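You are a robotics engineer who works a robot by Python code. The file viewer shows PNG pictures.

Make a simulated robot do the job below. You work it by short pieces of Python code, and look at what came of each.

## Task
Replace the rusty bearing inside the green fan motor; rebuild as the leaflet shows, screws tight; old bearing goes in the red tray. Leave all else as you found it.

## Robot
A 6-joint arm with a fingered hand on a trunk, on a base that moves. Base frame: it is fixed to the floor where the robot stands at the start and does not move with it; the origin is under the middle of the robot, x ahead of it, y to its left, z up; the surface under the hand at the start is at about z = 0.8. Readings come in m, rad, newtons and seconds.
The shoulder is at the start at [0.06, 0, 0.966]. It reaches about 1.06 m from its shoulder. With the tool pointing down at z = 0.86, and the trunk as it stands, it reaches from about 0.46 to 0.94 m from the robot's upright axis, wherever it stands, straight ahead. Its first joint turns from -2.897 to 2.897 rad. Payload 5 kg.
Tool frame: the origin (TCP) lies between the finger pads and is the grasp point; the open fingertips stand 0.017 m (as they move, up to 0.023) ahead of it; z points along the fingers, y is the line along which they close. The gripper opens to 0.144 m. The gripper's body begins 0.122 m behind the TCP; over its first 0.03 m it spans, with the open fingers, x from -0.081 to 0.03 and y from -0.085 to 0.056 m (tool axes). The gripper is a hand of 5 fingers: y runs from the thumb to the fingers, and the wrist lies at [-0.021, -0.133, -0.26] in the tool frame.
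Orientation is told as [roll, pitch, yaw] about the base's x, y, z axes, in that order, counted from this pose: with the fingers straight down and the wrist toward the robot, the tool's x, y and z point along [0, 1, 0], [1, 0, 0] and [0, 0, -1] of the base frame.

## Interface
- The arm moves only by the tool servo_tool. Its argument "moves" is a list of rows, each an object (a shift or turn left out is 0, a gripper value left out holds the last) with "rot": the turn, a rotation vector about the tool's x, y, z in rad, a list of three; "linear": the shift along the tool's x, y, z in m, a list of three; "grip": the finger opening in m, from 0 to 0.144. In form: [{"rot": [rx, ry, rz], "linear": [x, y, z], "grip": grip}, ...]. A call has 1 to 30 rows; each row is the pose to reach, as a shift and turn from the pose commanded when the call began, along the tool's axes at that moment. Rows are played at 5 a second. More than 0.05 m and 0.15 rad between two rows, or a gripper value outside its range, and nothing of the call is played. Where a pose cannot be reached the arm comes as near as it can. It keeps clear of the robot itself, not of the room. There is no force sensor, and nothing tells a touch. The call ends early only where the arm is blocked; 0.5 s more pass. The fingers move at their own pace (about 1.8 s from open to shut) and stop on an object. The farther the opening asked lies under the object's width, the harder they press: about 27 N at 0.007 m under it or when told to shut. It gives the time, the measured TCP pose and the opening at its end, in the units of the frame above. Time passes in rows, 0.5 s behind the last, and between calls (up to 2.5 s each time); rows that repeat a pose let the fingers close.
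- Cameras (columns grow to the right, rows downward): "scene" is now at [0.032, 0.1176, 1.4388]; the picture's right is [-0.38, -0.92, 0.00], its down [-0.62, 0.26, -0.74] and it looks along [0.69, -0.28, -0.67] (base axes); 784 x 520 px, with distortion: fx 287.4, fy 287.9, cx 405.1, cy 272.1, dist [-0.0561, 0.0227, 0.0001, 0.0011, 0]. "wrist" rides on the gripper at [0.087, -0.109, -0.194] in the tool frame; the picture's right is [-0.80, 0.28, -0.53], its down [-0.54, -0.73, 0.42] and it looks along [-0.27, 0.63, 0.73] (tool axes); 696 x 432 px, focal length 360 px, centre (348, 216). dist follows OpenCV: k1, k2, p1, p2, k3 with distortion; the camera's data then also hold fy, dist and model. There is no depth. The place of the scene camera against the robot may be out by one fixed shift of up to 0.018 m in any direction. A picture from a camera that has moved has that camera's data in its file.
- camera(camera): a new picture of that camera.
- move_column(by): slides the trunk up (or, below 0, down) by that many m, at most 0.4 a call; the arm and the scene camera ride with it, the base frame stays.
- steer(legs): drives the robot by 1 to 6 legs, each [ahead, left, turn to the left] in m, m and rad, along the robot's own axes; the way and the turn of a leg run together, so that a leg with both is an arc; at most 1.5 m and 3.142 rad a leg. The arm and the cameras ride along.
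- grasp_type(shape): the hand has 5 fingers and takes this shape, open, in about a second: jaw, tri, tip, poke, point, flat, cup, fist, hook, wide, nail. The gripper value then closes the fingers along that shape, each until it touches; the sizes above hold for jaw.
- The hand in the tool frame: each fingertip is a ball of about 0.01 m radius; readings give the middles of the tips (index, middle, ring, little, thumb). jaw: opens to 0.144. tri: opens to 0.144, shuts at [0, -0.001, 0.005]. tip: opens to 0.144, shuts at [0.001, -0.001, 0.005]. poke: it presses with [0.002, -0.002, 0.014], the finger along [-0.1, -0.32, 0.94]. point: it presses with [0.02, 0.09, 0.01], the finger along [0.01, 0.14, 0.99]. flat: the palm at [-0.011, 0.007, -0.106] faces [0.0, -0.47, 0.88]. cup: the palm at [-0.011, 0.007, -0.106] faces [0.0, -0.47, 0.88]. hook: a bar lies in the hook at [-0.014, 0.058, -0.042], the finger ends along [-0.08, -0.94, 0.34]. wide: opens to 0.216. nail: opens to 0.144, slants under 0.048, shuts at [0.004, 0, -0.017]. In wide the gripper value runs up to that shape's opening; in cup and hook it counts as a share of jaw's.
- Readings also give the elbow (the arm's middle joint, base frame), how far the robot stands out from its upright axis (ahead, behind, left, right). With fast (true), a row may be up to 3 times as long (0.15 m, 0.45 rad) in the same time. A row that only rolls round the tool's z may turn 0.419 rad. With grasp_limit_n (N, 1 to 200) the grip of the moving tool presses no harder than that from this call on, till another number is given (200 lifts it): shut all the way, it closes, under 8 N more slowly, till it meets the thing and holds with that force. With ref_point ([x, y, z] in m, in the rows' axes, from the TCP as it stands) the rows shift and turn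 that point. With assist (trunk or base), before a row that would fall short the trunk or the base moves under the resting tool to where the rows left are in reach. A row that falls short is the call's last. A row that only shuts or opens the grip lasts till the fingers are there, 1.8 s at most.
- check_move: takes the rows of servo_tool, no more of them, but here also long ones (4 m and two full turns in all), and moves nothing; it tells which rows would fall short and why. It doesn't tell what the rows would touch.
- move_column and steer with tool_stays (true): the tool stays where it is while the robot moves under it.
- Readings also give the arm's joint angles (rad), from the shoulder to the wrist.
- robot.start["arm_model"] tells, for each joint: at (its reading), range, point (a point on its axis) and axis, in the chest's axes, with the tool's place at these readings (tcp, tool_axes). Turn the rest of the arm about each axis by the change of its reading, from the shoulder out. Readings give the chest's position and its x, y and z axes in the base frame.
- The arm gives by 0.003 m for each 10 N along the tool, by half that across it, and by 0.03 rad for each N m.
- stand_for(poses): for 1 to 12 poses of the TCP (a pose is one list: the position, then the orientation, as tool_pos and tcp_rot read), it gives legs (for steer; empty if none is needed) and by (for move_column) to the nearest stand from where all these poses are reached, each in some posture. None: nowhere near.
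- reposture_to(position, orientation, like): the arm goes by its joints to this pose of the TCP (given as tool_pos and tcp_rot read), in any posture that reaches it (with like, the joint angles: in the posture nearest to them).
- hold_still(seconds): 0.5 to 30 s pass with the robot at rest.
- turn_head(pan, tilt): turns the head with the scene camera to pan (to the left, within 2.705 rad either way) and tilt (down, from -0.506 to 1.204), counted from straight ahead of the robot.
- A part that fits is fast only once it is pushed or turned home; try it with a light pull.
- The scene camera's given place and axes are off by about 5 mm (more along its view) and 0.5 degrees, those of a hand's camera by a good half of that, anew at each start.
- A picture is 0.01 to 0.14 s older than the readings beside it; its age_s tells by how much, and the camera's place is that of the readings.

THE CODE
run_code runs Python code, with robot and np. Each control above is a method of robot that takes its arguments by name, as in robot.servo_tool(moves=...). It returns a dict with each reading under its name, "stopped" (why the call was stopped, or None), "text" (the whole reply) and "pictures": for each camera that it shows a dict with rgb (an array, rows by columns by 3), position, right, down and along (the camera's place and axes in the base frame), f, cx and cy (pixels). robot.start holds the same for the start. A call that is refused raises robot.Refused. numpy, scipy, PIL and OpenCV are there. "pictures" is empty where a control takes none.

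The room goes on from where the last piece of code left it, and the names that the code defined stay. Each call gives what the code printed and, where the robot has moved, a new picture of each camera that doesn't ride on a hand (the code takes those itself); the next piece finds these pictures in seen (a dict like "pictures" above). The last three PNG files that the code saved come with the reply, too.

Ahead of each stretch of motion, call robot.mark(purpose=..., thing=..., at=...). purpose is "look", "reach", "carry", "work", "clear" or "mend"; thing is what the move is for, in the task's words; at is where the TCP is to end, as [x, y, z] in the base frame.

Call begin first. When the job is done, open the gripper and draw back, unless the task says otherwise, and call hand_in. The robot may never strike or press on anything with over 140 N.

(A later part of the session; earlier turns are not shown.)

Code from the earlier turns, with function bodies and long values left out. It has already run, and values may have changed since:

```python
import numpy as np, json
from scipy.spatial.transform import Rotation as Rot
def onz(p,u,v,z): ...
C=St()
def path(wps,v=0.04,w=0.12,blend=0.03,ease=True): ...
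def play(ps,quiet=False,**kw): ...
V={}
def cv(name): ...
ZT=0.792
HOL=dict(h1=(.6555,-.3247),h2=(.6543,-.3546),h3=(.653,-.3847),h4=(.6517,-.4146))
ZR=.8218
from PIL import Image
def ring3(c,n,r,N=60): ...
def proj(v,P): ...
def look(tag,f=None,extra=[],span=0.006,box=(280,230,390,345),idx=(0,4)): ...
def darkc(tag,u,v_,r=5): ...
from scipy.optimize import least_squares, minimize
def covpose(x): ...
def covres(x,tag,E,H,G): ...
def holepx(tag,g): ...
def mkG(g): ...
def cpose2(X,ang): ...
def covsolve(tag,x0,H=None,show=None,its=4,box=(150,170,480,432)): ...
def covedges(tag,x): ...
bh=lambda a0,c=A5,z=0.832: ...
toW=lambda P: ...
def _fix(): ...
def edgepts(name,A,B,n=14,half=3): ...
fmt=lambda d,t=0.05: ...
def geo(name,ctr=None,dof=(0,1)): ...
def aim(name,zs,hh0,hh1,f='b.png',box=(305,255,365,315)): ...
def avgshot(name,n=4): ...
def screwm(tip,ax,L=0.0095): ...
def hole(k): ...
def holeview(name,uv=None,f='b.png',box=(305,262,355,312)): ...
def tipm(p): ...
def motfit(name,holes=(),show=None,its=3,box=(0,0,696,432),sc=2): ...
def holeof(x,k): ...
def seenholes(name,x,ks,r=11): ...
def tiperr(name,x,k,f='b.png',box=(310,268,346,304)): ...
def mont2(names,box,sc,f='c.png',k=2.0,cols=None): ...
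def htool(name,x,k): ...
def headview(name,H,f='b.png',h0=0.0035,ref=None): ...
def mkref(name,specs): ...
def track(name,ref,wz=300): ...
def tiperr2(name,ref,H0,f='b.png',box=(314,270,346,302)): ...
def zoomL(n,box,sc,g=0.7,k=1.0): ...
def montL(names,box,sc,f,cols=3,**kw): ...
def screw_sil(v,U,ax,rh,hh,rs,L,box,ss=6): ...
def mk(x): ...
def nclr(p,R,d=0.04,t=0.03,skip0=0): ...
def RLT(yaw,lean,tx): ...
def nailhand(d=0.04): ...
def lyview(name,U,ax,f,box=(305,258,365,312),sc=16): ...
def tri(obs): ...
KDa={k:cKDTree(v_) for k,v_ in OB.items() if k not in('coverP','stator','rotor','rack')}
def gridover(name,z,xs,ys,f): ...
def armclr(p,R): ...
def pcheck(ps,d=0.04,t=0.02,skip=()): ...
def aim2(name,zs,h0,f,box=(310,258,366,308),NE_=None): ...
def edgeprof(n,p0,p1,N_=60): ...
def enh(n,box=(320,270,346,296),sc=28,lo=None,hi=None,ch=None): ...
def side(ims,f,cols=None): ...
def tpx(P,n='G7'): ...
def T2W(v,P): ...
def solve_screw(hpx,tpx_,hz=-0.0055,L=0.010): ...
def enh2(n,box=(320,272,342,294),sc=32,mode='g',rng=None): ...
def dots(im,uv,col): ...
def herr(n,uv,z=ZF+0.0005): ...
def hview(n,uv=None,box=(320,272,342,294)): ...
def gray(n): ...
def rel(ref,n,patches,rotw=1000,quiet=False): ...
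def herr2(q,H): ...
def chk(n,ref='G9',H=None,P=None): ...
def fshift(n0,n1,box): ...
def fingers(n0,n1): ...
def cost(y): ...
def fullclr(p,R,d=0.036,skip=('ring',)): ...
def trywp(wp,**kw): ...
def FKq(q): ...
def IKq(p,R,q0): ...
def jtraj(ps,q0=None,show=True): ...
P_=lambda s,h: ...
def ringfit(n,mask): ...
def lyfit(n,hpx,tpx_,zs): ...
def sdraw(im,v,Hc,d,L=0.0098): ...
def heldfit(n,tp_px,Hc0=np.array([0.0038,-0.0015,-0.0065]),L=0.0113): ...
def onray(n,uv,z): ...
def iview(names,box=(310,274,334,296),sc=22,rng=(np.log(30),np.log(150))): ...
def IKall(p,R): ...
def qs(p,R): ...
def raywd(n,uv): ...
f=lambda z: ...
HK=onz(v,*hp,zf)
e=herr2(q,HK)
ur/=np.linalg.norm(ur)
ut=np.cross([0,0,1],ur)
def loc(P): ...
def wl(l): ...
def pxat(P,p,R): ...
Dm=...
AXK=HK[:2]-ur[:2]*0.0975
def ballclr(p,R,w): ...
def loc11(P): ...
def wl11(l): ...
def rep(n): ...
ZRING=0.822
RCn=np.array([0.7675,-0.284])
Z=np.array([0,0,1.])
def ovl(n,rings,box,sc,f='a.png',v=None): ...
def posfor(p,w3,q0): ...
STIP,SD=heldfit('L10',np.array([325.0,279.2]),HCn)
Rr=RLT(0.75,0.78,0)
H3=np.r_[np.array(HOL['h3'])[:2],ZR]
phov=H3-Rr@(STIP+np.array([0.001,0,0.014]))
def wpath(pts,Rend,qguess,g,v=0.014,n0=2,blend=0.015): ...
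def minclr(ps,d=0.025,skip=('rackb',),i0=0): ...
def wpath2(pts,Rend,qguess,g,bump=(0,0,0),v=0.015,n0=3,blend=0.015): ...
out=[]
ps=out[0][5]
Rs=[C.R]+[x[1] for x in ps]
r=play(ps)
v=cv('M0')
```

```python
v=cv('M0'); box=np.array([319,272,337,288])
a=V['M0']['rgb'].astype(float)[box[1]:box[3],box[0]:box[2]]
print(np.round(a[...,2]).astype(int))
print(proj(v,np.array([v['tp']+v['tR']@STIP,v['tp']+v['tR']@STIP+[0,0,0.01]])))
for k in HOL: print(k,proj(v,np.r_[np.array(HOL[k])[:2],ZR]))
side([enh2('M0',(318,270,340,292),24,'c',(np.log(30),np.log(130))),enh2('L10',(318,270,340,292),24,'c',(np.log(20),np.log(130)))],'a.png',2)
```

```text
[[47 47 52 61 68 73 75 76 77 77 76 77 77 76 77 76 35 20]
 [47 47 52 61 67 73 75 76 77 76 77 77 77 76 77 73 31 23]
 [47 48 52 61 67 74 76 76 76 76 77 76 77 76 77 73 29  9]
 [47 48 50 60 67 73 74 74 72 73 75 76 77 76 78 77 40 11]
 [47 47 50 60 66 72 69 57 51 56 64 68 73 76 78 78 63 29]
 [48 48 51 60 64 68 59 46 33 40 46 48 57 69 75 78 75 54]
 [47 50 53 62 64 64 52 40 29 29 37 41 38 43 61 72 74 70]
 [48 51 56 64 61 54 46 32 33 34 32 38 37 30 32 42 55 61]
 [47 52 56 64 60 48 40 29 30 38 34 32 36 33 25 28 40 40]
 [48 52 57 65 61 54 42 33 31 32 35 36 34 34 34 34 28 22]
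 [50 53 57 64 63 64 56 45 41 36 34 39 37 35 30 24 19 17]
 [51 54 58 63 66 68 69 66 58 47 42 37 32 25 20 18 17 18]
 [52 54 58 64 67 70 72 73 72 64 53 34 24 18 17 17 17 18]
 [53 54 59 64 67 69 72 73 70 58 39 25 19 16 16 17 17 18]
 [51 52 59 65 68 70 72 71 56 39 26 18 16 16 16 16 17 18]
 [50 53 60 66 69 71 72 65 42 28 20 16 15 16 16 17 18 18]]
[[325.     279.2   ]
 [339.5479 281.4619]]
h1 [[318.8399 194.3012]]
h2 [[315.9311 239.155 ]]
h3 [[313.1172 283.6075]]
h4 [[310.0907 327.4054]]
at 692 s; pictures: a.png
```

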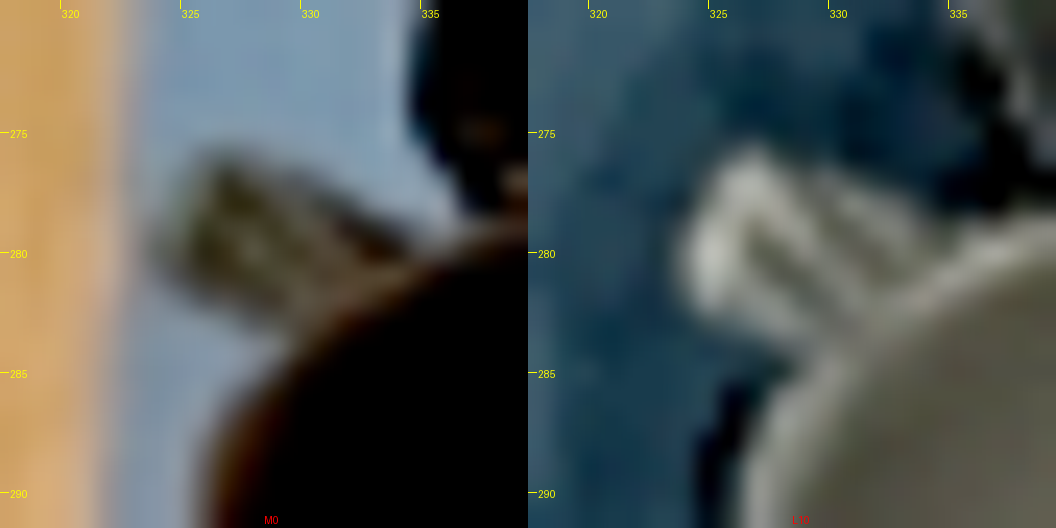

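```python
def pinfit(n,tip_px,slope,H0=np.array([0.0038,-0.0015,-0.008]),sg=np.array([0.001,0.0006,0.001]),b0=0.93,sb=0.15,L=0.0113):
    def mk(y): d=np.array([np.sin(y[3])*np.cos(y[4]),np.sin(y[4]),np.cos(y[3])*np.cos(y[4])]); return y[:3],d
    def f(y):
        h,d=mk(y); u=tpx(np.array([h,h+L*d]),n); return np.r_[(u[1]-tip_px)/0.2,(np.arctan2(*(u[0]-u[1])[::-1])-np.arctan(slope))/0.05,(h-H0)/sg,(y[3]-b0)/sb,y[4]/0.2]
    o=least_squares(f,np.r_[H0,b0,0],x_scale=[1e-3]*3+[.1]*2); h,d=mk(o.x); print('head',(h*1000).round(1),'beta,gamma',o.x[3:].round(2),'tip',((h+L*d)*1000).round(1),'cost',round(o.cost,2)); return h+L*d,d
STIP,SD=pinfit('M0',np.array([325.5,278.7]),0.44)
hp={k:darkc('M0',*proj(v,np.r_[np.array(HOL[k])[:2],ZR])[0]+[-1.6,0.3],5) for k in HOL}; print(hp)
# hole point: on its ray, nearest to the known place
H3m=onz(v,*hp['h3'],ZR); ray=(H3m-v['position']); ray/=np.linalg.norm(ray); H3r=v['position']+ray*((H3-v['position'])@ray); print((H3r-H3)*1000,(H3m-H3)*1000)
def upright(R,d,want):
    a=R@d; w_=np.array(want)/np.linalg.norm(want); ax=np.cross(a,w_); return Rot.from_rotvec(ax/np.linalg.norm(ax)*np.arcsin(np.linalg.norm(ax))).as_matrix()@R
xh=np.array([-np.sin(0.75),np.cos(0.75),0])
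Rr2=upright(Rr,SD,np.array([0,0,-1.])+0.10*xh); print(Rot.from_matrix(Rr2@Rr.T).as_rotvec())
p=H3r-[0,0,0.004]-Rr2@STIP; print(nclr(p,Rr2,0.025,0.03),{a:round(b,3) for a,b in armclr(p,Rr2).items() if b<0.03},IKq(p,Rr2,r['joint angles']).round(2))
c=p+Rr2@np.array([0.087,-0.109,-0.194])-H3r; print('elev',np.degrees(np.arcsin(c[2]/np.linalg.norm(c))))
for nm,b in (('index',[0.0055,0.01,-0.0154]),('thumb',[0.003,-0.013,-0.0172])): print(nm,'ball bottom over tip',((Rr2@(np.array(b)-STIP))[2]-0.0105)*1000)
```

```text
head [ 3.3 -1.6 -8. ] beta,gamma [0.94 0.17] tip [12.3  0.4 -1.4] cost 0.57
{'h1': (317.1345501534486, 195.06347924406396), 'h2': (314.620408726871, 239.35708367854184), 'h3': (311.2890435516187, 284.23347042075295), 'h4': (308.4307692307692, 328.6116169544741)}
[-0.6183 -0.4301 -1.0381] [-2.8687  0.2994  0.    ]
[-0.1592  0.0886  0.0173]
{'leaf': (0.029, 41), 'rackb': (-0.008, 0), 'table': (0.029, 2)} {} [ 0.43  0.61  0.    2.44 -0.1  -0.94 -0.94]
elev 22.17475108259087
index ball bottom over tip 2.0183610870095383
thumb ball bottom over tip 9.010471864638285
at 692 s; pictures: none, as the robot has not moved
```

```python
Rr2=Rot.from_rotvec(np.array([-0.1592,0.0886,0.0173])*0.0).as_matrix()@RLT(0.75,0.80,0)
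yh=np.array([np.cos(0.75),np.sin(0.75),0])
Rr2=upright(Rr2,SD,np.array([0,0,-1.])+0.14*xh+0.09*yh)
for nm,b,r_ in (('index',[0.0055,0.01,-0.0154],0.0095),('thumb',[0.003,-0.013,-0.0172],0.0105)): print(nm,'ball bottom over tip',((Rr2@(np.array(b)-STIP))[2]-r_)*1000)
off=v['tp']-C.p; Roff=v['tR']@C.R.T; print(off*1000,Rot.from_matrix(Roff).as_rotvec())
p1=H3r+[0,0,0.0035]-Roff@Rr2@STIP-off
ps=path([(p1,Rr2,0.0)],v=0.004,w=0.04); print(pcheck(ps,0.025))
play(ps)
avgshot('M1',8)
PM=[(317,195,ZR,7),(315,239,ZR,7),(308,329,ZR,7),(277,162,ZT,8),(307,163,ZR,8),(294,366,ZR,8),(267,360,ZT,8),(276,108,ZT,9),(376,128,0.835,14),(365,100,0.822,10),(394,8,0.845,7),(215,245,ZT,16),(150,90,ZT,16)]
q=rel('M0','M1',PM); herr2(q,H3r)
print(darkc('M1',*proj(q,H3r)[0],3))
im=enh2('M1',(310,266,340,292),30,'c',(np.log(20),np.log(160))); dots(im,proj(q,ring3(H3r,Z,0.0029,24)),(255,255,0)); dots(im,tpx(ring3(STIP,SD,0.0022,24),'M1'),(0,255,255)); im.save('a.png')
```

```text
index ball bottom over tip 4.249878741648623
thumb ball bottom over tip 8.22364410587913
[-1.0083 -0.2518  0.8152] [-0.0022  0.0005 -0.0035]
5 {'rackb': (-0.001, [0.66, -0.392, 0.831])} every row is in reach
({'rackb': (-0.001, [0.66, -0.392, 0.831])}, 'every row is in reach')
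t 692.9 pos [ 0.6616 -0.3911  0.8328] rot [-0.799, 0.087, 0.762] w 0.0002 err mm [1.2 0.5 1.6] mrad [-3.4  0.3 -0. ] 
M1 corr mm [-0.34 -0.61 -0.74] mrad [-2.7 -0.6 -1.4] patch res [0.25, 0.66, 0.74, 0.45, 0.3, 0.38, 0.34, 0.23, 0.37, 0.35, 1.19, 0.22, 0.34]
hole px [319.95 277.6 ] tip px [325.49 278.69] hole-tip [-0.72  0.03 -3.66]
(320.23783502472025, 277.5269320843091)
at 693 s; pictures: scene, a.png
```

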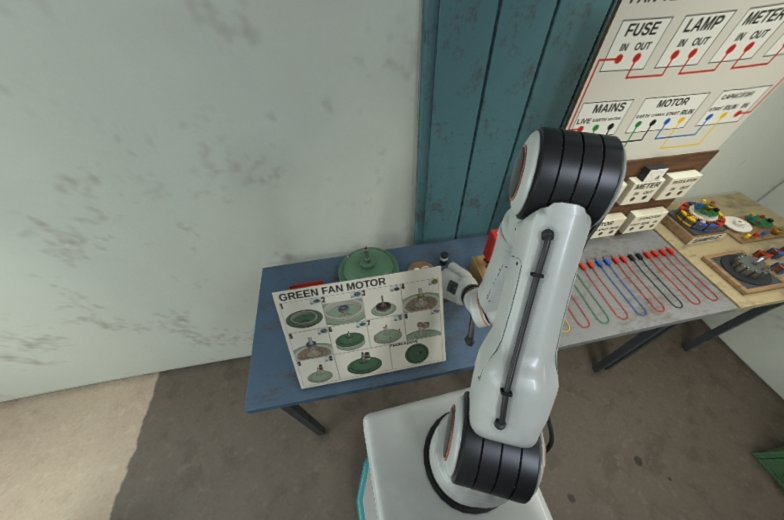

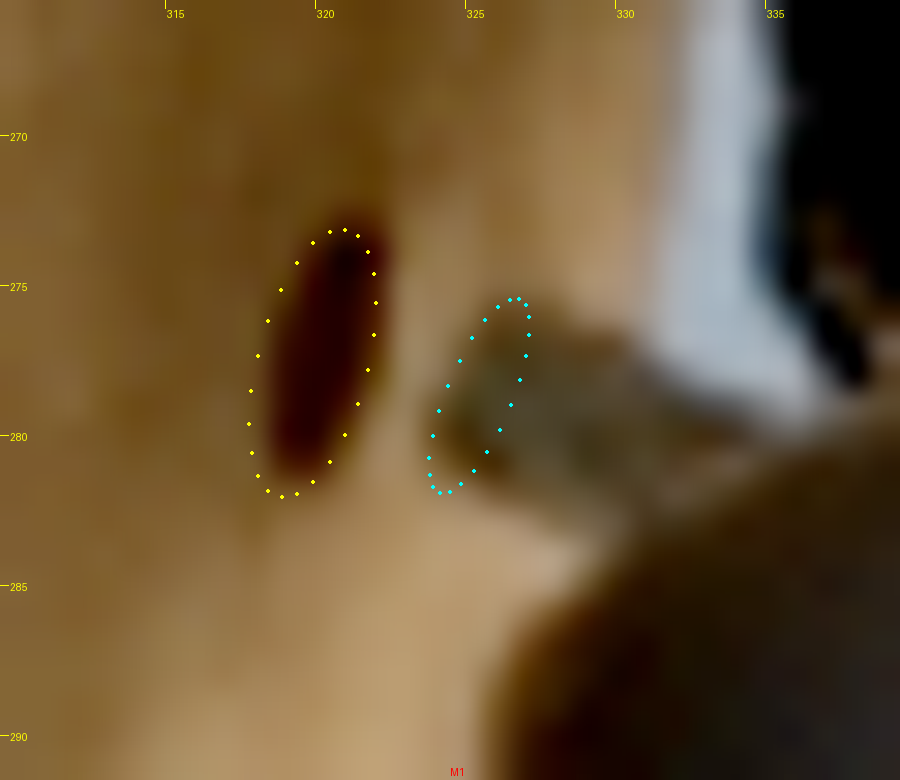

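```python
def snap(q,H,uv):
    ray=onz(q,*uv,H[2])-q['position']; ray/=np.linalg.norm(ray); return q['position']+ray*((H-q['position'])@ray)
H3r=snap(q,H3r,(320.25,277.1)); e=herr2(q,H3r)
play(path([(C.p+e+[0,0,0.0005],C.R,0.0)],v=0.002,ease=False))
def look(n,ref,P,H,prev=None,box=(314,268,338,290),rng=(np.log(20),np.log(160)),r=0.0029):
    avgshot(n,8); q=rel(ref,n,P); e=herr2(q,H)
    if prev: fingers(prev,n)
    ims=[]
    for k in ([prev] if prev else [])+[n,n]: ims.append(enh2(k,box,20,'c',rng))
    dots(ims[-1],proj(q,ring3(H,Z,r,24)),(255,255,0)); dots(ims[-1],tpx(ring3(STIP,SD,0.0022,24),n),(0,255,255)); side(ims,'a.png',len(ims)); return q,e
q,e=look('M2','M0',PM,H3r,'M1')
```

```text
Traceback (most recent call last):
  File "code530", line 3, in <module>
    H3r=snap(q,H3r,(320.25,277.1)); e=herr2(q,H3r)
  File "code530", line 2, in snap
    ray=onz(q,*uv,H[2])-q['position']; ray/=np.linalg.norm(ray); return q['position']+ray*((H-q['position'])@ray)
        ~~~^^^^^^^^^^^^
  File "code2", line 13, in onz
    r=ray(p,u,v); o=np.array(p['position']); return o+r*(z-o[2])/r[2]
TypeError: 'numpy.ndarray' object is not callable
at 693 s; pictures: none, as the robot has not moved
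```

```python
import linecache,ast
defs={}
for k in sorted([k for k in linecache.cache if k.startswith('code') and k[4:].isdigit()],key=lambda s:int(s[4:])):
    src=''.join(linecache.getlines(k))
    try: tr=ast.parse(src)
    except Exception: continue
    for nd in tr.body:
        if isinstance(nd,ast.FunctionDef): defs[nd.name]=(k,ast.get_source_segment(src,nd))
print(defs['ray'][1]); exec(defs['ray'][1],globals())
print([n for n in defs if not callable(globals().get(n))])
```

```text
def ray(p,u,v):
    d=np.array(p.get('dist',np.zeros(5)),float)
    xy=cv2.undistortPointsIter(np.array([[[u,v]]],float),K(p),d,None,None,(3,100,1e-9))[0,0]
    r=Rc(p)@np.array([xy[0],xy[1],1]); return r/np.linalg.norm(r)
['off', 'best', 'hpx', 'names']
at 693 s; pictures: none, as the robot has not moved
```

```python
print([n for n,(k,s) in defs.items() if any(x+'(' in s for x in (' off','=off','(off','best','hpx','names')) and n not in('off','best','hpx','names')])
def snap(q,H,uv):
    rr_=ray(q,*uv); return q['position']+rr_*((H-q['position'])@rr_)
H3r=snap(q,H3r,(320.25,277.1)); e=herr2(q,H3r)
play(path([(C.p+e+[0,0,0.0005],C.R,0.0)],v=0.002,ease=False))
def look(n,ref,P,H,prev=None,box=(314,268,338,290),rng=(np.log(20),np.log(160)),r=0.0029):
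    avgshot(n,8); q=rel(ref,n,P); e=herr2(q,H)
    if prev: fingers(prev,n)
    ims=[]
    for k in ([prev] if prev else [])+[n,n]: ims.append(enh2(k,box,20,'c',rng))
    dots(ims[-1],proj(q,ring3(H,Z,r,24)),(255,255,0)); dots(ims[-1],tpx(ring3(STIP,SD,0.0022,24),n),(0,255,255)); side(ims,'a.png',len(ims)); return q,e
q,e=look('M2','M0',PM,H3r,'M1')
```

```text
['rk2']
hole px [320.25 277.1 ] tip px [325.49 278.69] hole-tip [-0.57  0.36 -3.56]
t 693.6 pos [ 0.66   -0.3915  0.8311] rot [-0.799, 0.085, 0.762] w 0.0002 err mm [ 0.1 -0.3  2.9] mrad [-2.  -1.1 -0. ] 
M2 corr mm [-0.43 -0.5  -1.49] mrad [-0.8  3.3  0.6] patch res [0.15, 0.68, 1.3, 0.41, 0.38, 0.33, 0.33, 0.21, 0.42, 0.38, 1.17, 0.23, 0.31]
hole px [325.21 277.23] tip px [325.49 278.69] hole-tip [ 0.39  0.77 -0.51]
M1 M2 index [0.28 0.08] thumb [-0.   -0.02]
at 694 s; pictures: scene, a.png
```

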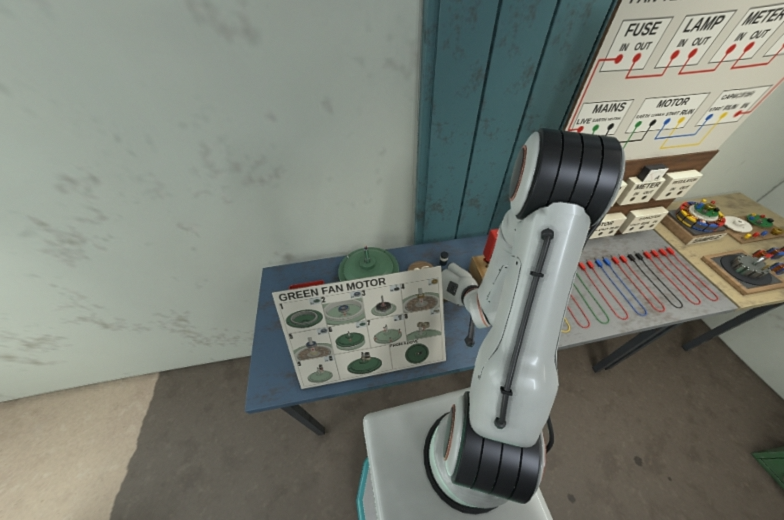

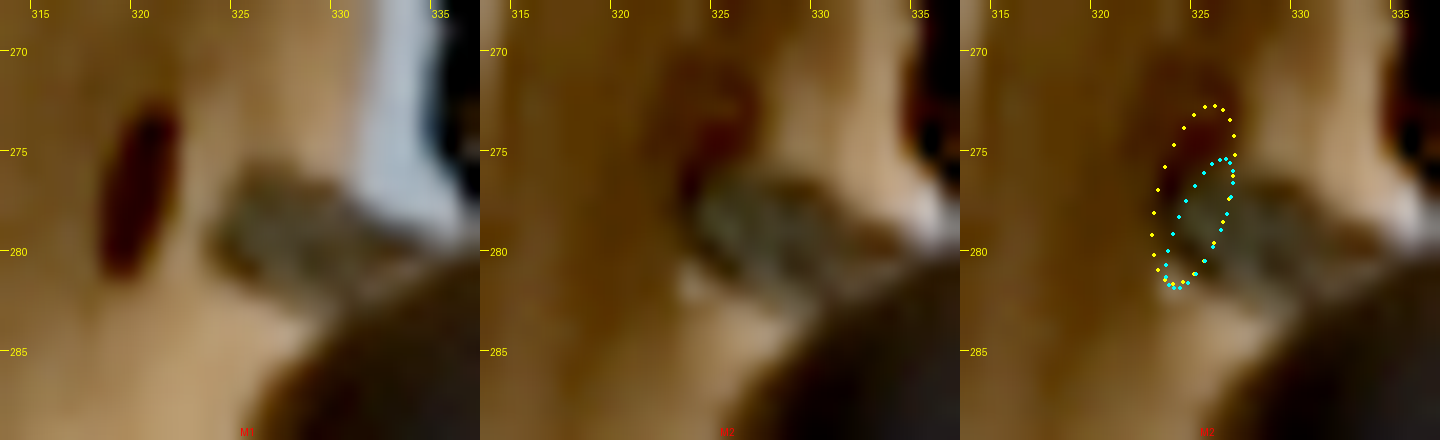

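```python
play([(C.p+np.array([0.0003,0.0009,0.0]),C.R,0.0),(C.p+np.array([0.0003,0.0009,-0.0005]),C.R,0.0)])
q,e=look('M3','M0',PM,H3r,'M2')
```

```text
t 694.2 pos [ 0.6598 -0.3896  0.8295] rot [-0.799, 0.085, 0.762] w 0.0002 err mm [-0.4  0.7  1.8] mrad [-2.  -1.1 -0. ] 
M3 corr mm [-0.18 -0.53 -1.23] mrad [-1.8  3.   1.4] patch res [0.14, 0.73, 1.42, 0.35, 0.23, 0.41, 0.3, 0.17, 0.4, 0.35, 1.17, 0.22, 0.31]
hole px [325.45 279.66] tip px [325.49 278.69] hole-tip [ 0.29 -0.73 -0.07]
M2 M3 index [ 0.01 -0.03] thumb [ 0.09 -0.05]
at 694 s; pictures: scene, a.png
```

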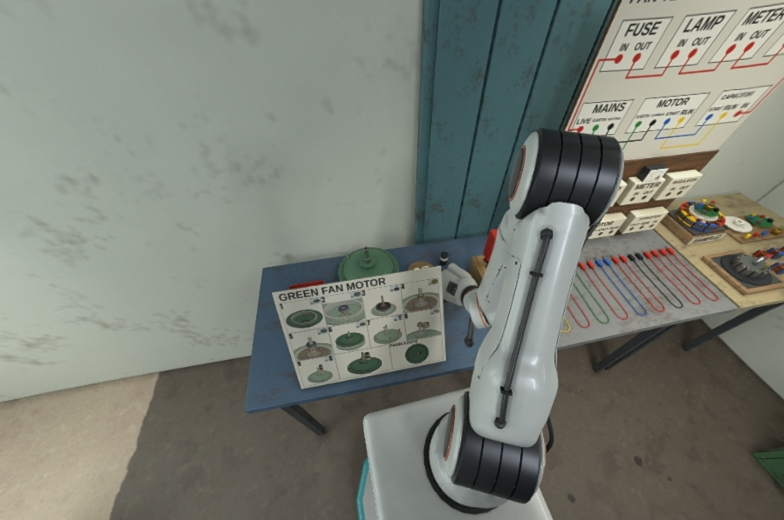

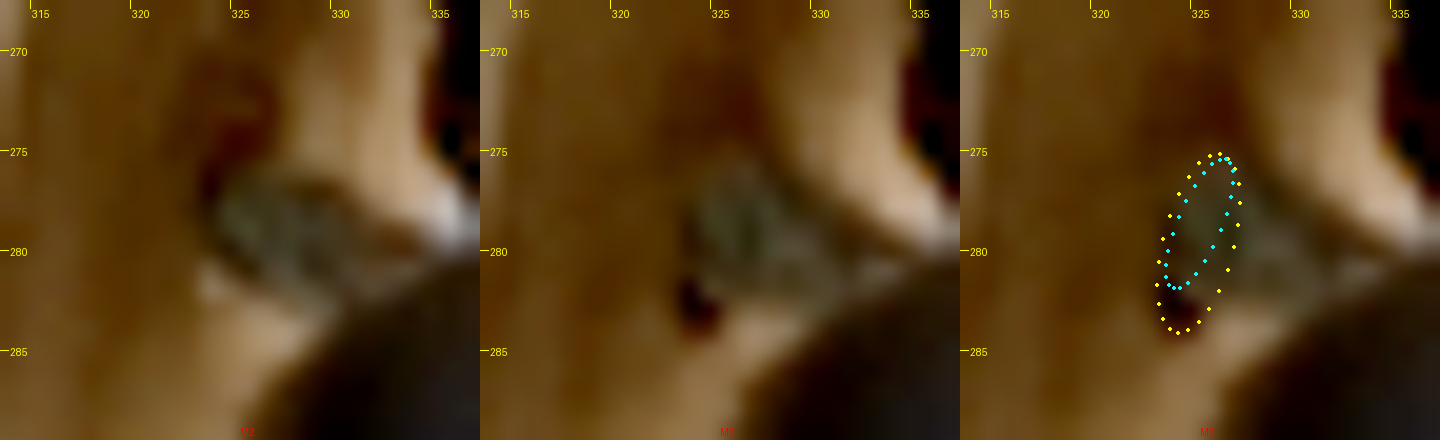

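```python
play([(C.p+np.array([0.0001,-0.0004,-0.0002]),C.R,0.0),(C.p+np.array([0.0001,-0.0004,-0.0012]),C.R,0.0)])
q,e=look('M4','M0',PM,H3r,'M3')
```

```text
t 695.1 pos [ 0.6606 -0.3913  0.829 ] rot [-0.799, 0.085, 0.762] w 0.0002 err mm [ 0.3 -0.6  2.5] mrad [-2.  -1.1 -0. ] 
M4 corr mm [-0.52 -0.35  0.01] mrad [-1.1  2.4  0.2] patch res [0.14, 0.8, 1.41, 0.52, 0.37, 0.38, 0.36, 0.18, 0.45, 0.3, 1.2, 0.22, 0.31]
hole px [326.16 278.55] tip px [325.49 278.69] hole-tip [0.45 0.05 0.25]
M3 M4 index [0.12 0.  ] thumb [ 0.13 -0.03]
at 695 s; pictures: scene, a.png
```

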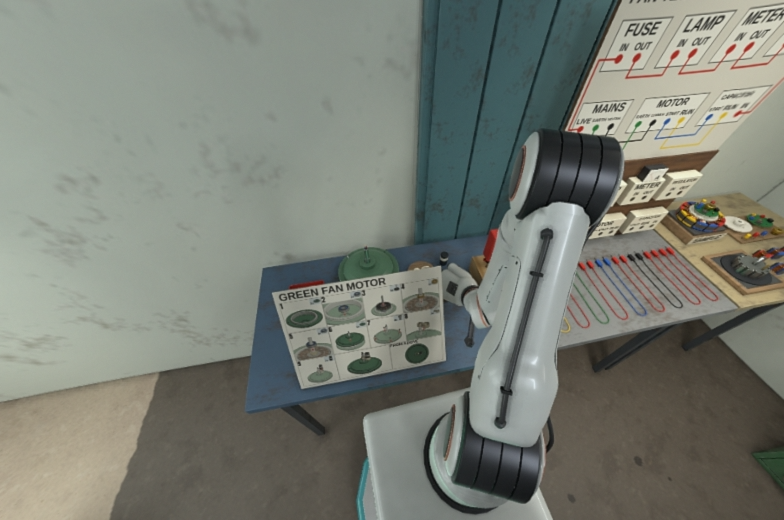

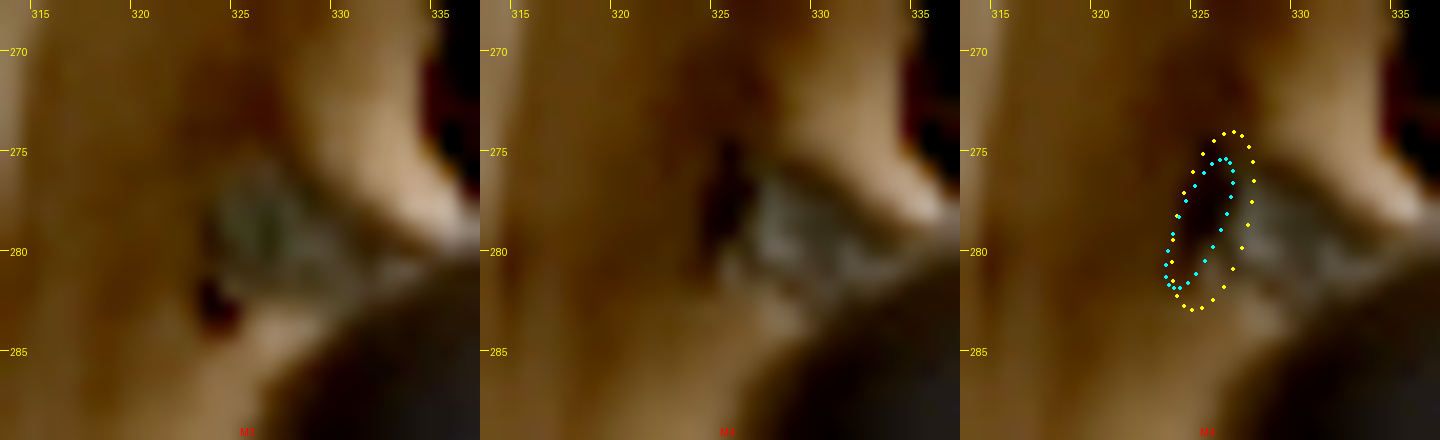

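```python
print(C.last['fingertips'])
avgshot('M4',16)
side([enh2(n,(318,268,344,290),18,'c',(np.log(12),np.log(90))) for n in ('M2','M3','M4')]+[enh2(n,(318,268,344,290),18,'g') for n in ('M2','M3','M4')],'a.png',3)
```

```text
[[0.0055, 0.01, -0.0154], [-0.0128, -0.0053, -0.077], [-0.0343, -0.0081, -0.0871], [-0.0512, -0.0097, -0.0952], [0.0024, -0.0131, -0.0181]]
at 695 s; pictures: a.png
```

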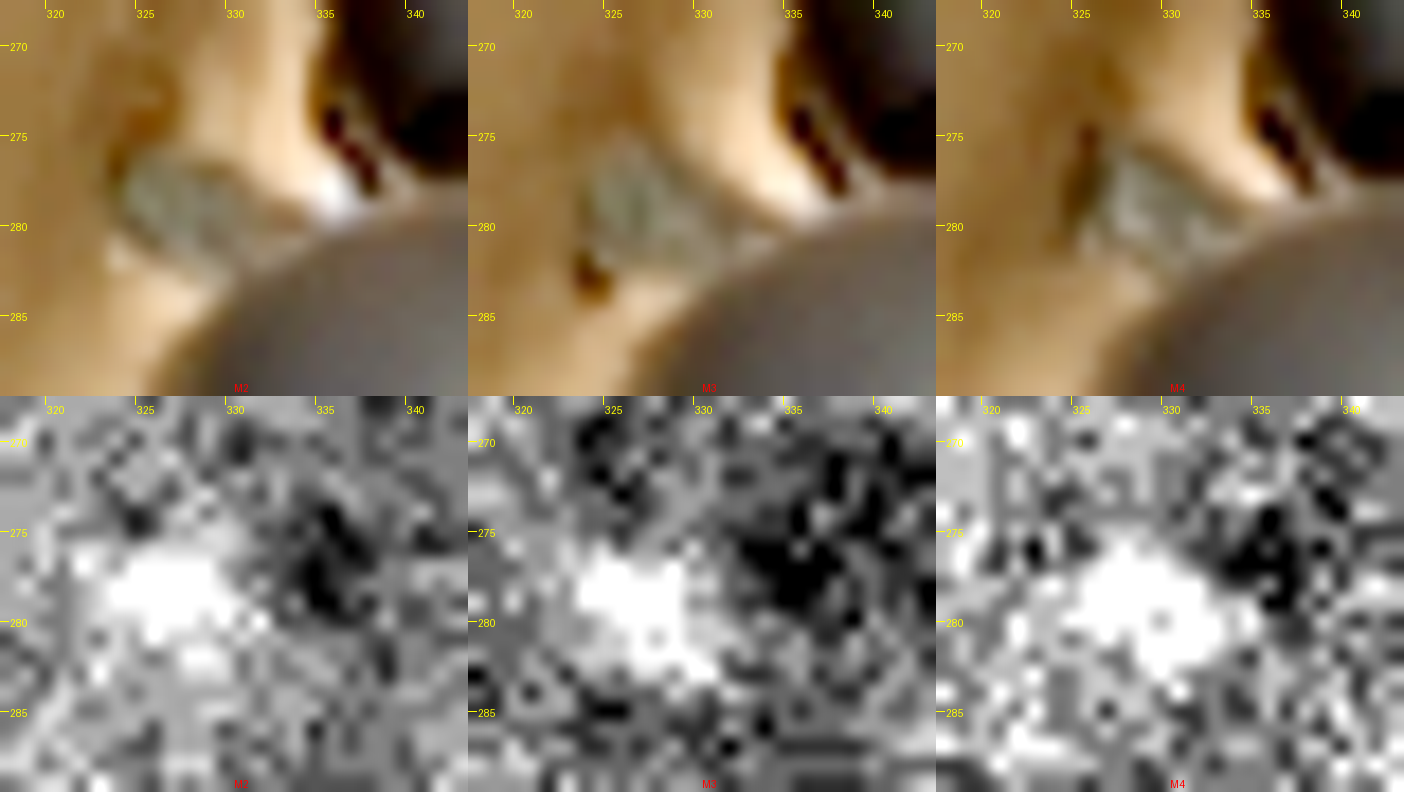

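```python
play([(C.p+np.array([0,0,0.0012]),C.R,0.0),(C.p+np.array([0,0,0.0026]),C.R,0.0)])
q,e=look('M5','M0',PM,H3r,'M4',box=(316,268,340,290),rng=(np.log(14),np.log(110)))
print(C.last['fingertips'])
a=V['M5']['rgb'].astype(float)[272:288,319:338]; print(np.round(100*a[...,2]/a[...,0]).astype(int))
```

```text
t 695.8 pos [ 0.6601 -0.39    0.8312] rot [-0.799, 0.085, 0.762] w 0.0002 err mm [-0.2  0.7  2.1] mrad [-2.  -1.1 -0. ] 
M5 corr mm [ 0.04 -0.81 -1.17] mrad [-2.4  2.1 -1. ] patch res [0.23, 0.7, 1.26, 0.48, 0.32, 0.36, 0.36, 0.17, 0.39, 0.31, 1.17, 0.23, 0.32]
hole px [323.97 278.23] tip px [325.49 278.69] hole-tip [ 0.26 -0.03 -1.22]
M4 M5 index [-0.23  0.05] thumb [0.05 0.07]
[[0.0055, 0.01, -0.0154], [-0.0128, -0.0053, -0.077], [-0.0343, -0.0081, -0.0871], [-0.0512, -0.0097, -0.0952], [0.0024, -0.0131, -0.0181]]
[[ 45  44  45  43  43  39  34  32  39  45  48  47  47  49  54  57  32  26  47]
 [ 45  44  42  40  41  41  37  34  41  45  49  48  49  51  54  55  30  38  60]
 [ 45  46  43  38  41  42  35  33  44  45  51  52  52  51  55  56  27   0  53]
 [ 45  45  40  39  40  21  18  31  48  47  52  55  55  53  56  59  48   0  50]
 [ 43  42  43  43  24   5  16  21  43  61  53  53  56  58  59  65  75  79  67]
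 [ 45  43  44  49  18  11  21  29  50  71  66  52  53  59  64  74  89 102 108]
 [ 43  43  44  44  10  11  30  33  67  79  71  58  58  56  62  81  99 109 111]
 [ 43  44  46  40  15  23  29  45  71  81  73  62  63  64  63  79  98 105 102]
 [ 43  45  44  32  25  43  38  48  55  73  76  65  64  68  69  69  83  90  86]
 [ 44  46  47  32  10  22  46  47  48  57  68  70  65  66  72  75  70  67  68]
 [ 43  45  43  38  19  39  57  57  56  55  56  62  68  70  71  66  62  62  67]
 [ 46  44  44  45  40  50  57  58  59  58  60  56  63  68  65  65  65  70  70]
 [ 45  45  45  46  45  51  53  54  56  60  65  60  58  62  64  68  73  70  74]
 [ 44  44  43  45  50  51  52  50  55  58  53  46  55  60  70  71  76  77  77]
 [ 44  46  44  48  51  51  52  54  53  46  43  50  58  72  79  80  80  81  86]
 [ 45  49  47  47  50  51  55  58  47  40  50  63  67  78  79  80  85  85  86]]
at 696 s; pictures: scene, a.png
```

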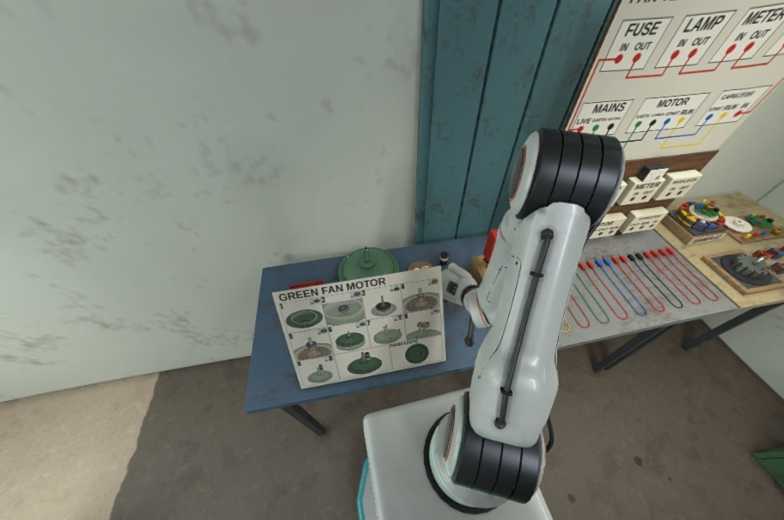

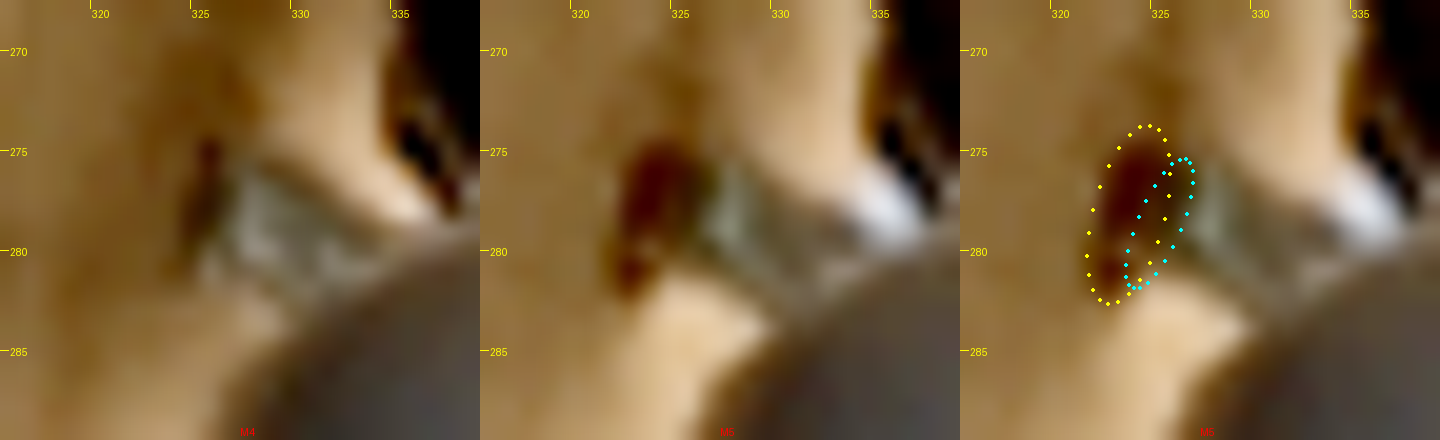

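```python
avgshot('M5',16); q=rel('M0','M5',PM)
Hd=STIP-SD*0.0113
ims=[]
for b,g_,dz in ((1.09,0.17,0),(1.12,0.2,-0.0004),(1.02,0.22,-0.0004)):
    d=np.array([np.sin(b)*np.cos(g_),np.sin(g_),np.cos(b)*np.cos(g_)]); h=Hd+d*dz; T_=h+0.0113*d; print(b,(T_*1000).round(1),tpx(T_,'M5'))
    im=enh2('M5',(318,268,340,290),20,'l',(np.log(14),np.log(75)))
    for L_ in (0,0.003,0.006): dots(im,tpx(ring3(T_-d*L_,d,0.0022,24),'M5'),(0,255,255))
    ims.append(im)
ims+= [enh2(n,(318,268,340,290),20,'l',(np.log(14),np.log(75))) for n in ('M1','M4','M5')]
side(ims,'a.png',3)
```

```text
M5 corr mm [ 0.04 -0.81 -1.17] mrad [-2.3  2.1 -1. ] patch res [0.23, 0.7, 1.26, 0.48, 0.33, 0.36, 0.36, 0.17, 0.39, 0.3, 1.16, 0.23, 0.31]
1.09 [13.2  0.3 -2.9] [[325.4172 277.3771]]
1.12 [12.9  0.6 -3.4] [[326.2558 277.0168]]
1.02 [12.4  0.8 -2.5] [[326.3618 277.5903]]
at 696 s; pictures: a.png
```

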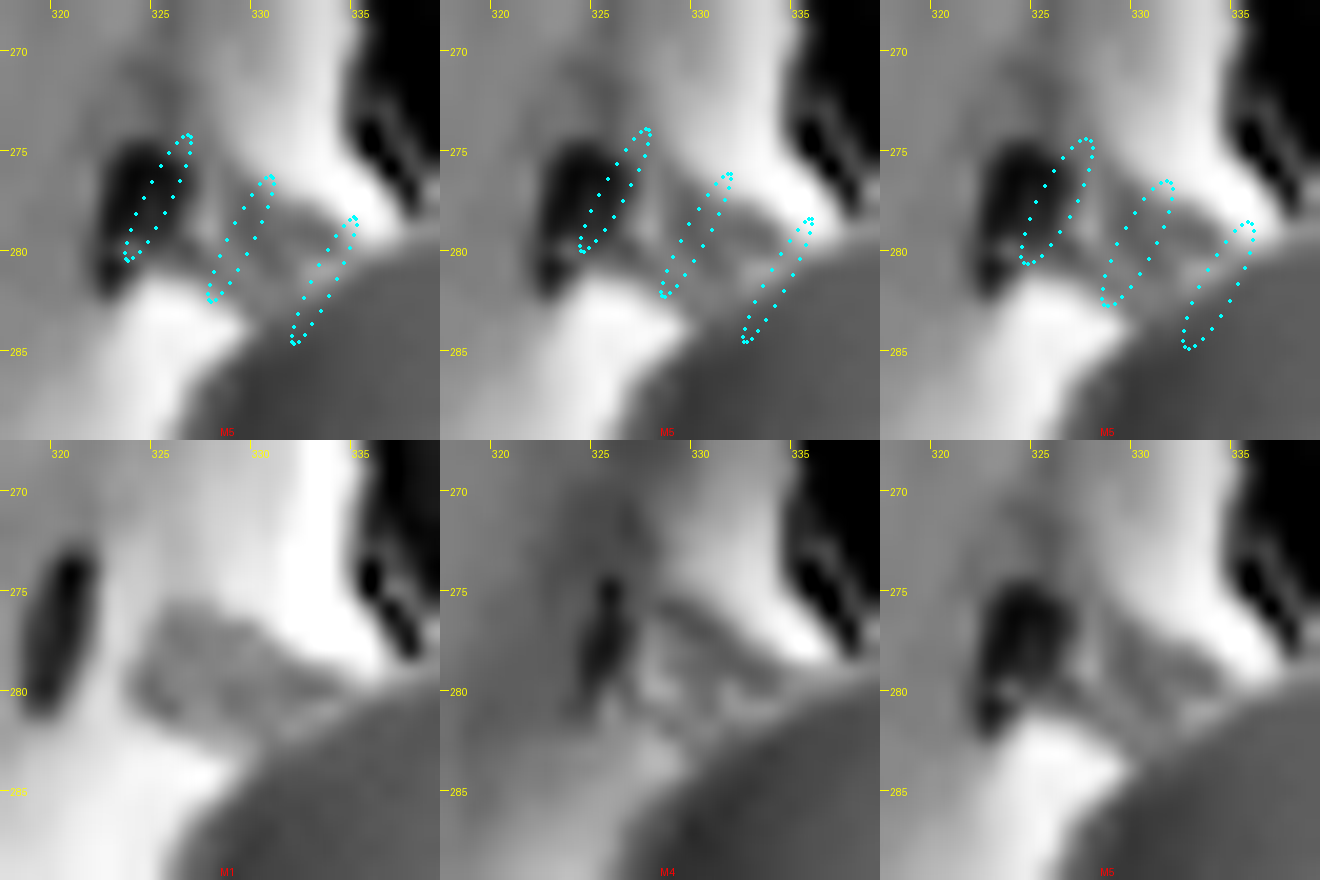

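```python
def setb(b,g_=0.17):
    d=np.array([np.sin(b)*np.cos(g_),np.sin(g_),np.cos(b)*np.cos(g_)]); return Hd+0.0113*d,d
STIP,SD=setb(1.09)
D=KDa['leaf'].data; print('leaf',D.min(0),D.max(0),D[np.argmin(D[:,2])])
for y_,l_,t_ in ((0.85,0.62,0.1),(1.0,0.62,0.1),(1.15,0.62,0.1),(1.0,0.5,0.1),(1.15,0.5,0.1),(1.3,0.55,0.1)):
    R=RLT(y_,l_,t_); n_=np.array([np.sin(y_),-np.cos(y_)]); P=np.r_[RCn+0.0525*n_,ZRING-0.003]; p=P-R@STIP
    print((y_,l_,t_),(R@SD).round(2),nclr(p,R,0.025,0.025),{a:round(b,3) for a,b in armclr(p,R).items() if b<0.025},IKq(p,R,[0.3,0.7,0,2.1,-0.8,-0.7,0]).round(2))
def ballclr2(p,R):
    o=[]
    for c,r in (([0.0053,0.010,-0.0156],0.0098),([0.003,-0.013,-0.0178],0.0105)):
        P=p+R@np.array(c); rz=np.array([np.linalg.norm(P[:2]-AXK),P[2]-HK[2]]); o.append(round((np.linalg.norm(Dm-rz,axis=1).min()-r)*1000,1)); o.append(round((rz[1]-r)*1000,1))
    return o
for b in (0.45,0.6):
  T_,d=setb(b); print('beta',b,'tip px',tpx(T_))
  for y_,l_,t_ in ((0.85,0.3,0.0),(0.85,0.3,0.12),(0.75,0.3,0.12),(0.85,0.38,0.12),(0.95,0.38,0.12),(0.75,0.38,0.15)):
    R=RLT(y_,l_,t_); p=HK-[0,0,0.003]-R@T_; a=R@d; c=p+R@np.array([0.087,-0.109,-0.194])-HK
    print('  ',(y_,l_,t_),'axis rad,tan',round(a@ur,2),round(a@ut,2),ballclr2(p,R),'wall',nclr(p,R,0.025,1)['wall'][0],'cam',np.round([c@ur/c[2],c@ut/c[2]],2),IKq(p,R,[0.1,0.8,0,1.7,-1.6,-0.5,0.6]).round(2))
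```

```text
leaf [ 0.436 -0.268  0.795] [0.601 0.158 1.07 ] [0.455 0.158 0.795]
(0.85, 0.62, 0.1) [-0.25  0.38 -0.89] {'leaf': (0.023, 43), 'ring': (0.003, 0), 'holder': (0.013, 6), 'table': (0.035, 5)} {'leaf': 0.01} [ 0.24  0.72  0.    1.99 -0.5  -0.47 -0.47]
(1.0, 0.62, 0.1) [-0.3   0.34 -0.89] {'cap': (0.023, 6), 'ring': (0.003, 0), 'holder': (0.015, 6), 'table': (0.035, 5)} {} [ 0.28  0.73  0.    1.96 -0.81 -0.52 -0.29]
(1.15, 0.62, 0.1) [-0.35  0.29 -0.89] {'cap': (0.021, 6), 'ring': (0.003, 0), 'holder': (0.017, 6), 'table': (0.035, 5)} {} [ 0.31  0.75  0.    1.91 -1.07 -0.59 -0.14]
(1.0, 0.5, 0.1) [-0.39  0.4  -0.83] {'cap': (0.019, 6), 'ring': (0.003, 0), 'holder': (0.019, 6), 'table': (0.035, 5)} {} [ 0.29  0.74  0.    1.87 -1.24 -0.47  0.15]
(1.15, 0.5, 0.1) [-0.44  0.33 -0.83] {'cap': (0.018, 6), 'ring': (0.003, 0), 'holder': (0.021, 6), 'table': (0.035, 5)} {} [ 0.31  0.77  0.    1.82 -1.43 -0.57  0.26]
(1.3, 0.55, 0.1) [-0.45  0.25 -0.86] {'cap': (0.021, 6), 'ring': (0.003, 0), 'holder': (0.022, 6), 'table': (0.035, 5)} {} [ 0.33  0.78  0.    1.8  -1.45 -0.67  0.18]
beta 0.45 tip px [[328.0237 283.4226]]
   (0.85, 0.3, 0.0) axis rad,tan -0.17 0.15 [-1.2, 4.9, 3.4, 6.9] wall 0.026 cam [-0.75 -0.77] [ 0.07  0.8   0.    1.66 -1.61 -0.4   0.92]
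   (0.85, 0.3, 0.12) axis rad,tan -0.15 0.05 [-1.2, 3.6, 3.2, 8.3] wall 0.016 cam [-0.73 -0.58] [ 0.02  0.81  0.    1.6  -2.14 -0.32  1.43]
   (0.75, 0.3, 0.12) axis rad,tan -0.14 0.06 [-0.1, 3.6, 2.3, 8.3] wall 0.015 cam [-0.79 -0.5 ] [ 0.    0.8   0.    1.61 -2.25 -0.25  1.6 ]
   (0.85, 0.38, 0.12) axis rad,tan -0.07 0.05 [-2.5, 3.4, 1.7, 8.2] wall 0.024 cam [-0.87 -0.63] [-0.01  0.79  0.    1.66 -1.93 -0.21  1.15]
   (0.95, 0.38, 0.12) axis rad,tan -0.08 0.05 [-3.6, 3.4, 2.6, 8.2] wall 0.027 cam [-0.8  -0.71] [ 0.02  0.79  0.    1.65 -1.89 -0.29  1.05]
   (0.75, 0.38, 0.15) axis rad,tan -0.06 0.03 [-1.3, 3.1, 0.9, 8.4] wall 0.019 cam [-0.92 -0.49] [-0.04  0.79  0.    1.65 -2.5  -0.13  1.77]
beta 0.6 tip px [[326.8585 281.9624]]
   (0.85, 0.3, 0.0) axis rad,tan -0.31 0.14 [0.2, 4.5, 4.7, 6.6] wall 0.025 cam [-0.74 -0.77] [ 0.07  0.8   0.    1.66 -1.62 -0.4   0.92]
   (0.85, 0.3, 0.12) axis rad,tan -0.29 0.04 [0.3, 3.3, 4.4, 8.0] wall 0.015 cam [-0.73 -0.58] [ 0.02  0.81  0.    1.6  -2.14 -0.32  1.43]
   (0.75, 0.3, 0.12) axis rad,tan -0.29 0.07 [1.4, 3.3, 3.5, 8.0] wall 0.014 cam [-0.78 -0.5 ] [ 0.    0.8   0.    1.61 -2.25 -0.25  1.6 ]
   (0.85, 0.38, 0.12) axis rad,tan -0.22 0.05 [-1.0, 3.2, 2.9, 7.9] wall 0.023 cam [-0.86 -0.63] [-0.    0.79  0.    1.66 -1.94 -0.21  1.15]
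   (0.95, 0.38, 0.12) axis rad,tan -0.22 0.03 [-2.1, 3.2, 3.9, 7.9] wall 0.026 cam [-0.8  -0.71] [ 0.02  0.8   0.    1.64 -1.9  -0.29  1.06]
   (0.75, 0.38, 0.15) axis rad,tan -0.21 0.04 [0.3, 2.8, 2.0, 8.2] wall 0.018 cam [-0.91 -0.49] [-0.04  0.79  0.    1.65 -2.49 -0.13  1.77]
at 696 s; pictures: none, as the robot has not moved
```

```python
Rw=RLT(1.0,0.62,0.06); nw=np.array([np.sin(1.0),-np.cos(1.0),0])
Pw=np.r_[RCn,ZRING]+0.05*nw
phov=Pw+0.006*nw+[0,0,0.006]-Rw@STIP-off
best_=None
for v1,v2 in (([0.68,-0.385,0.862],[0.76,-0.35,0.875]),([0.70,-0.385,0.865],[0.78,-0.35,0.872])):
  for yy in (0.95,1.05,1.15):
    ps=path([(C.p+[0.002,0,0.012],C.R,0.0),(np.array(v1),RLT(yy-0.1,0.72,0.05),0.0),(np.array(v2),RLT(yy,0.64,0.03),0.0),(phov+[0,0,0.012],Rw,0.0),(phov,Rw,0.0)],v=0.014,w=0.08,blend=0.012)
    m=minclr(ps,skip=('rackb','ring','table'),i0=1); print(v1,yy,m)
    if best_ is None or m[0]>best_[0]+0.002: best_=(m[0],ps)
ps=best_[1]; print(pcheck(ps,0.025,0.03)); jt=jtraj(ps)
```

```text
[0.68, -0.385, 0.862] 0.95 (0.02, 'cap', [0.826, -0.321, 0.833])
[0.68, -0.385, 0.862] 1.05 (0.02, 'cap', [0.826, -0.321, 0.833])
[0.68, -0.385, 0.862] 1.15 (0.02, 'cap', [0.826, -0.321, 0.833])
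[0.7, -0.385, 0.865] 0.95 (0.02, 'cap', [0.826, -0.321, 0.833])
[0.7, -0.385, 0.865] 1.05 (0.02, 'cap', [0.826, -0.321, 0.833])
[0.7, -0.385, 0.865] 1.15 (0.02, 'cap', [0.826, -0.321, 0.833])
17 {'rackb': (0.004, [0.661, -0.391, 0.836]), 'holder': (0.022, [0.796, -0.334, 0.859]), 'cap': (0.02, [0.826, -0.321, 0.833]), 'ring': (0.012, [0.826, -0.321, 0.833])} every row is in reach
({'rackb': (0.004, [0.661, -0.391, 0.836]), 'holder': (0.022, [0.796, -0.334, 0.859]), 'cap': (0.02, [0.826, -0.321, 0.833]), 'ring': (0.012, [0.826, -0.321, 0.833])}, 'every row is in reach')
end [ 0.3   0.73  0.    1.95 -0.89 -0.57 -0.21] min|q5| 0.56 max step [0.02 0.04 0.   0.04 0.14 0.06 0.11] q4 range -0.91 -0.23 q6 range -0.8 -0.19
at 696 s; pictures: scene
```

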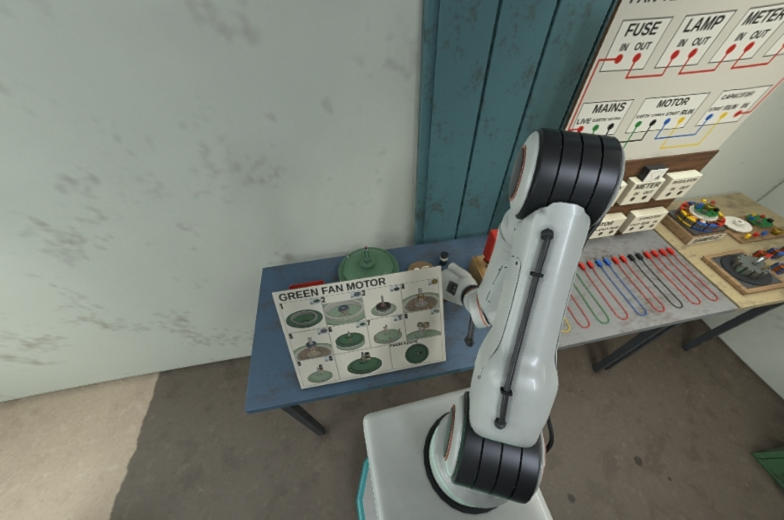

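```python
robot.mark(purpose='mend',thing='last cover screw (swing it straight against the ring)',at=(phov-[0,0,0.009]).tolist())
r=play(ps); print(r['joint angles'],r['fingertips'])
avgshot('N0',10); v=cv('N0')
ovl('N0',[(np.r_[RCn,ZRING],0.05),(np.r_[RCn,ZT],0.05)],(200,160,400,380),5,'b.png')
im=enh2('N0',(310,266,342,294),28,'c',(np.log(14),np.log(130))); dots(im,tpx(ring3(STIP,SD,0.0022,24),'N0'),(0,255,255)); dots(im,proj(v,ring3(np.r_[RCn,ZRING],Z,0.05,300)),(255,255,0)); im.save('a.png')
```

```text
t 699.7 pos [ 0.8263 -0.3206  0.8329] rot [-0.616, 0.049, 0.964] w 0.0002 err mm [0.5 0.5 0.4] mrad [ 2.6  4.1 -1.3] 
[0.302, 0.724, 0.0, 1.943, -0.904, -0.564, -0.195] [[0.0055, 0.01, -0.0154], [-0.0117, -0.0048, -0.0754], [-0.035, -0.0096, -0.086], [-0.0512, -0.0097, -0.0952], [0.0042, -0.0131, -0.0175]]
at 700 s; pictures: scene, b.png, a.png
```

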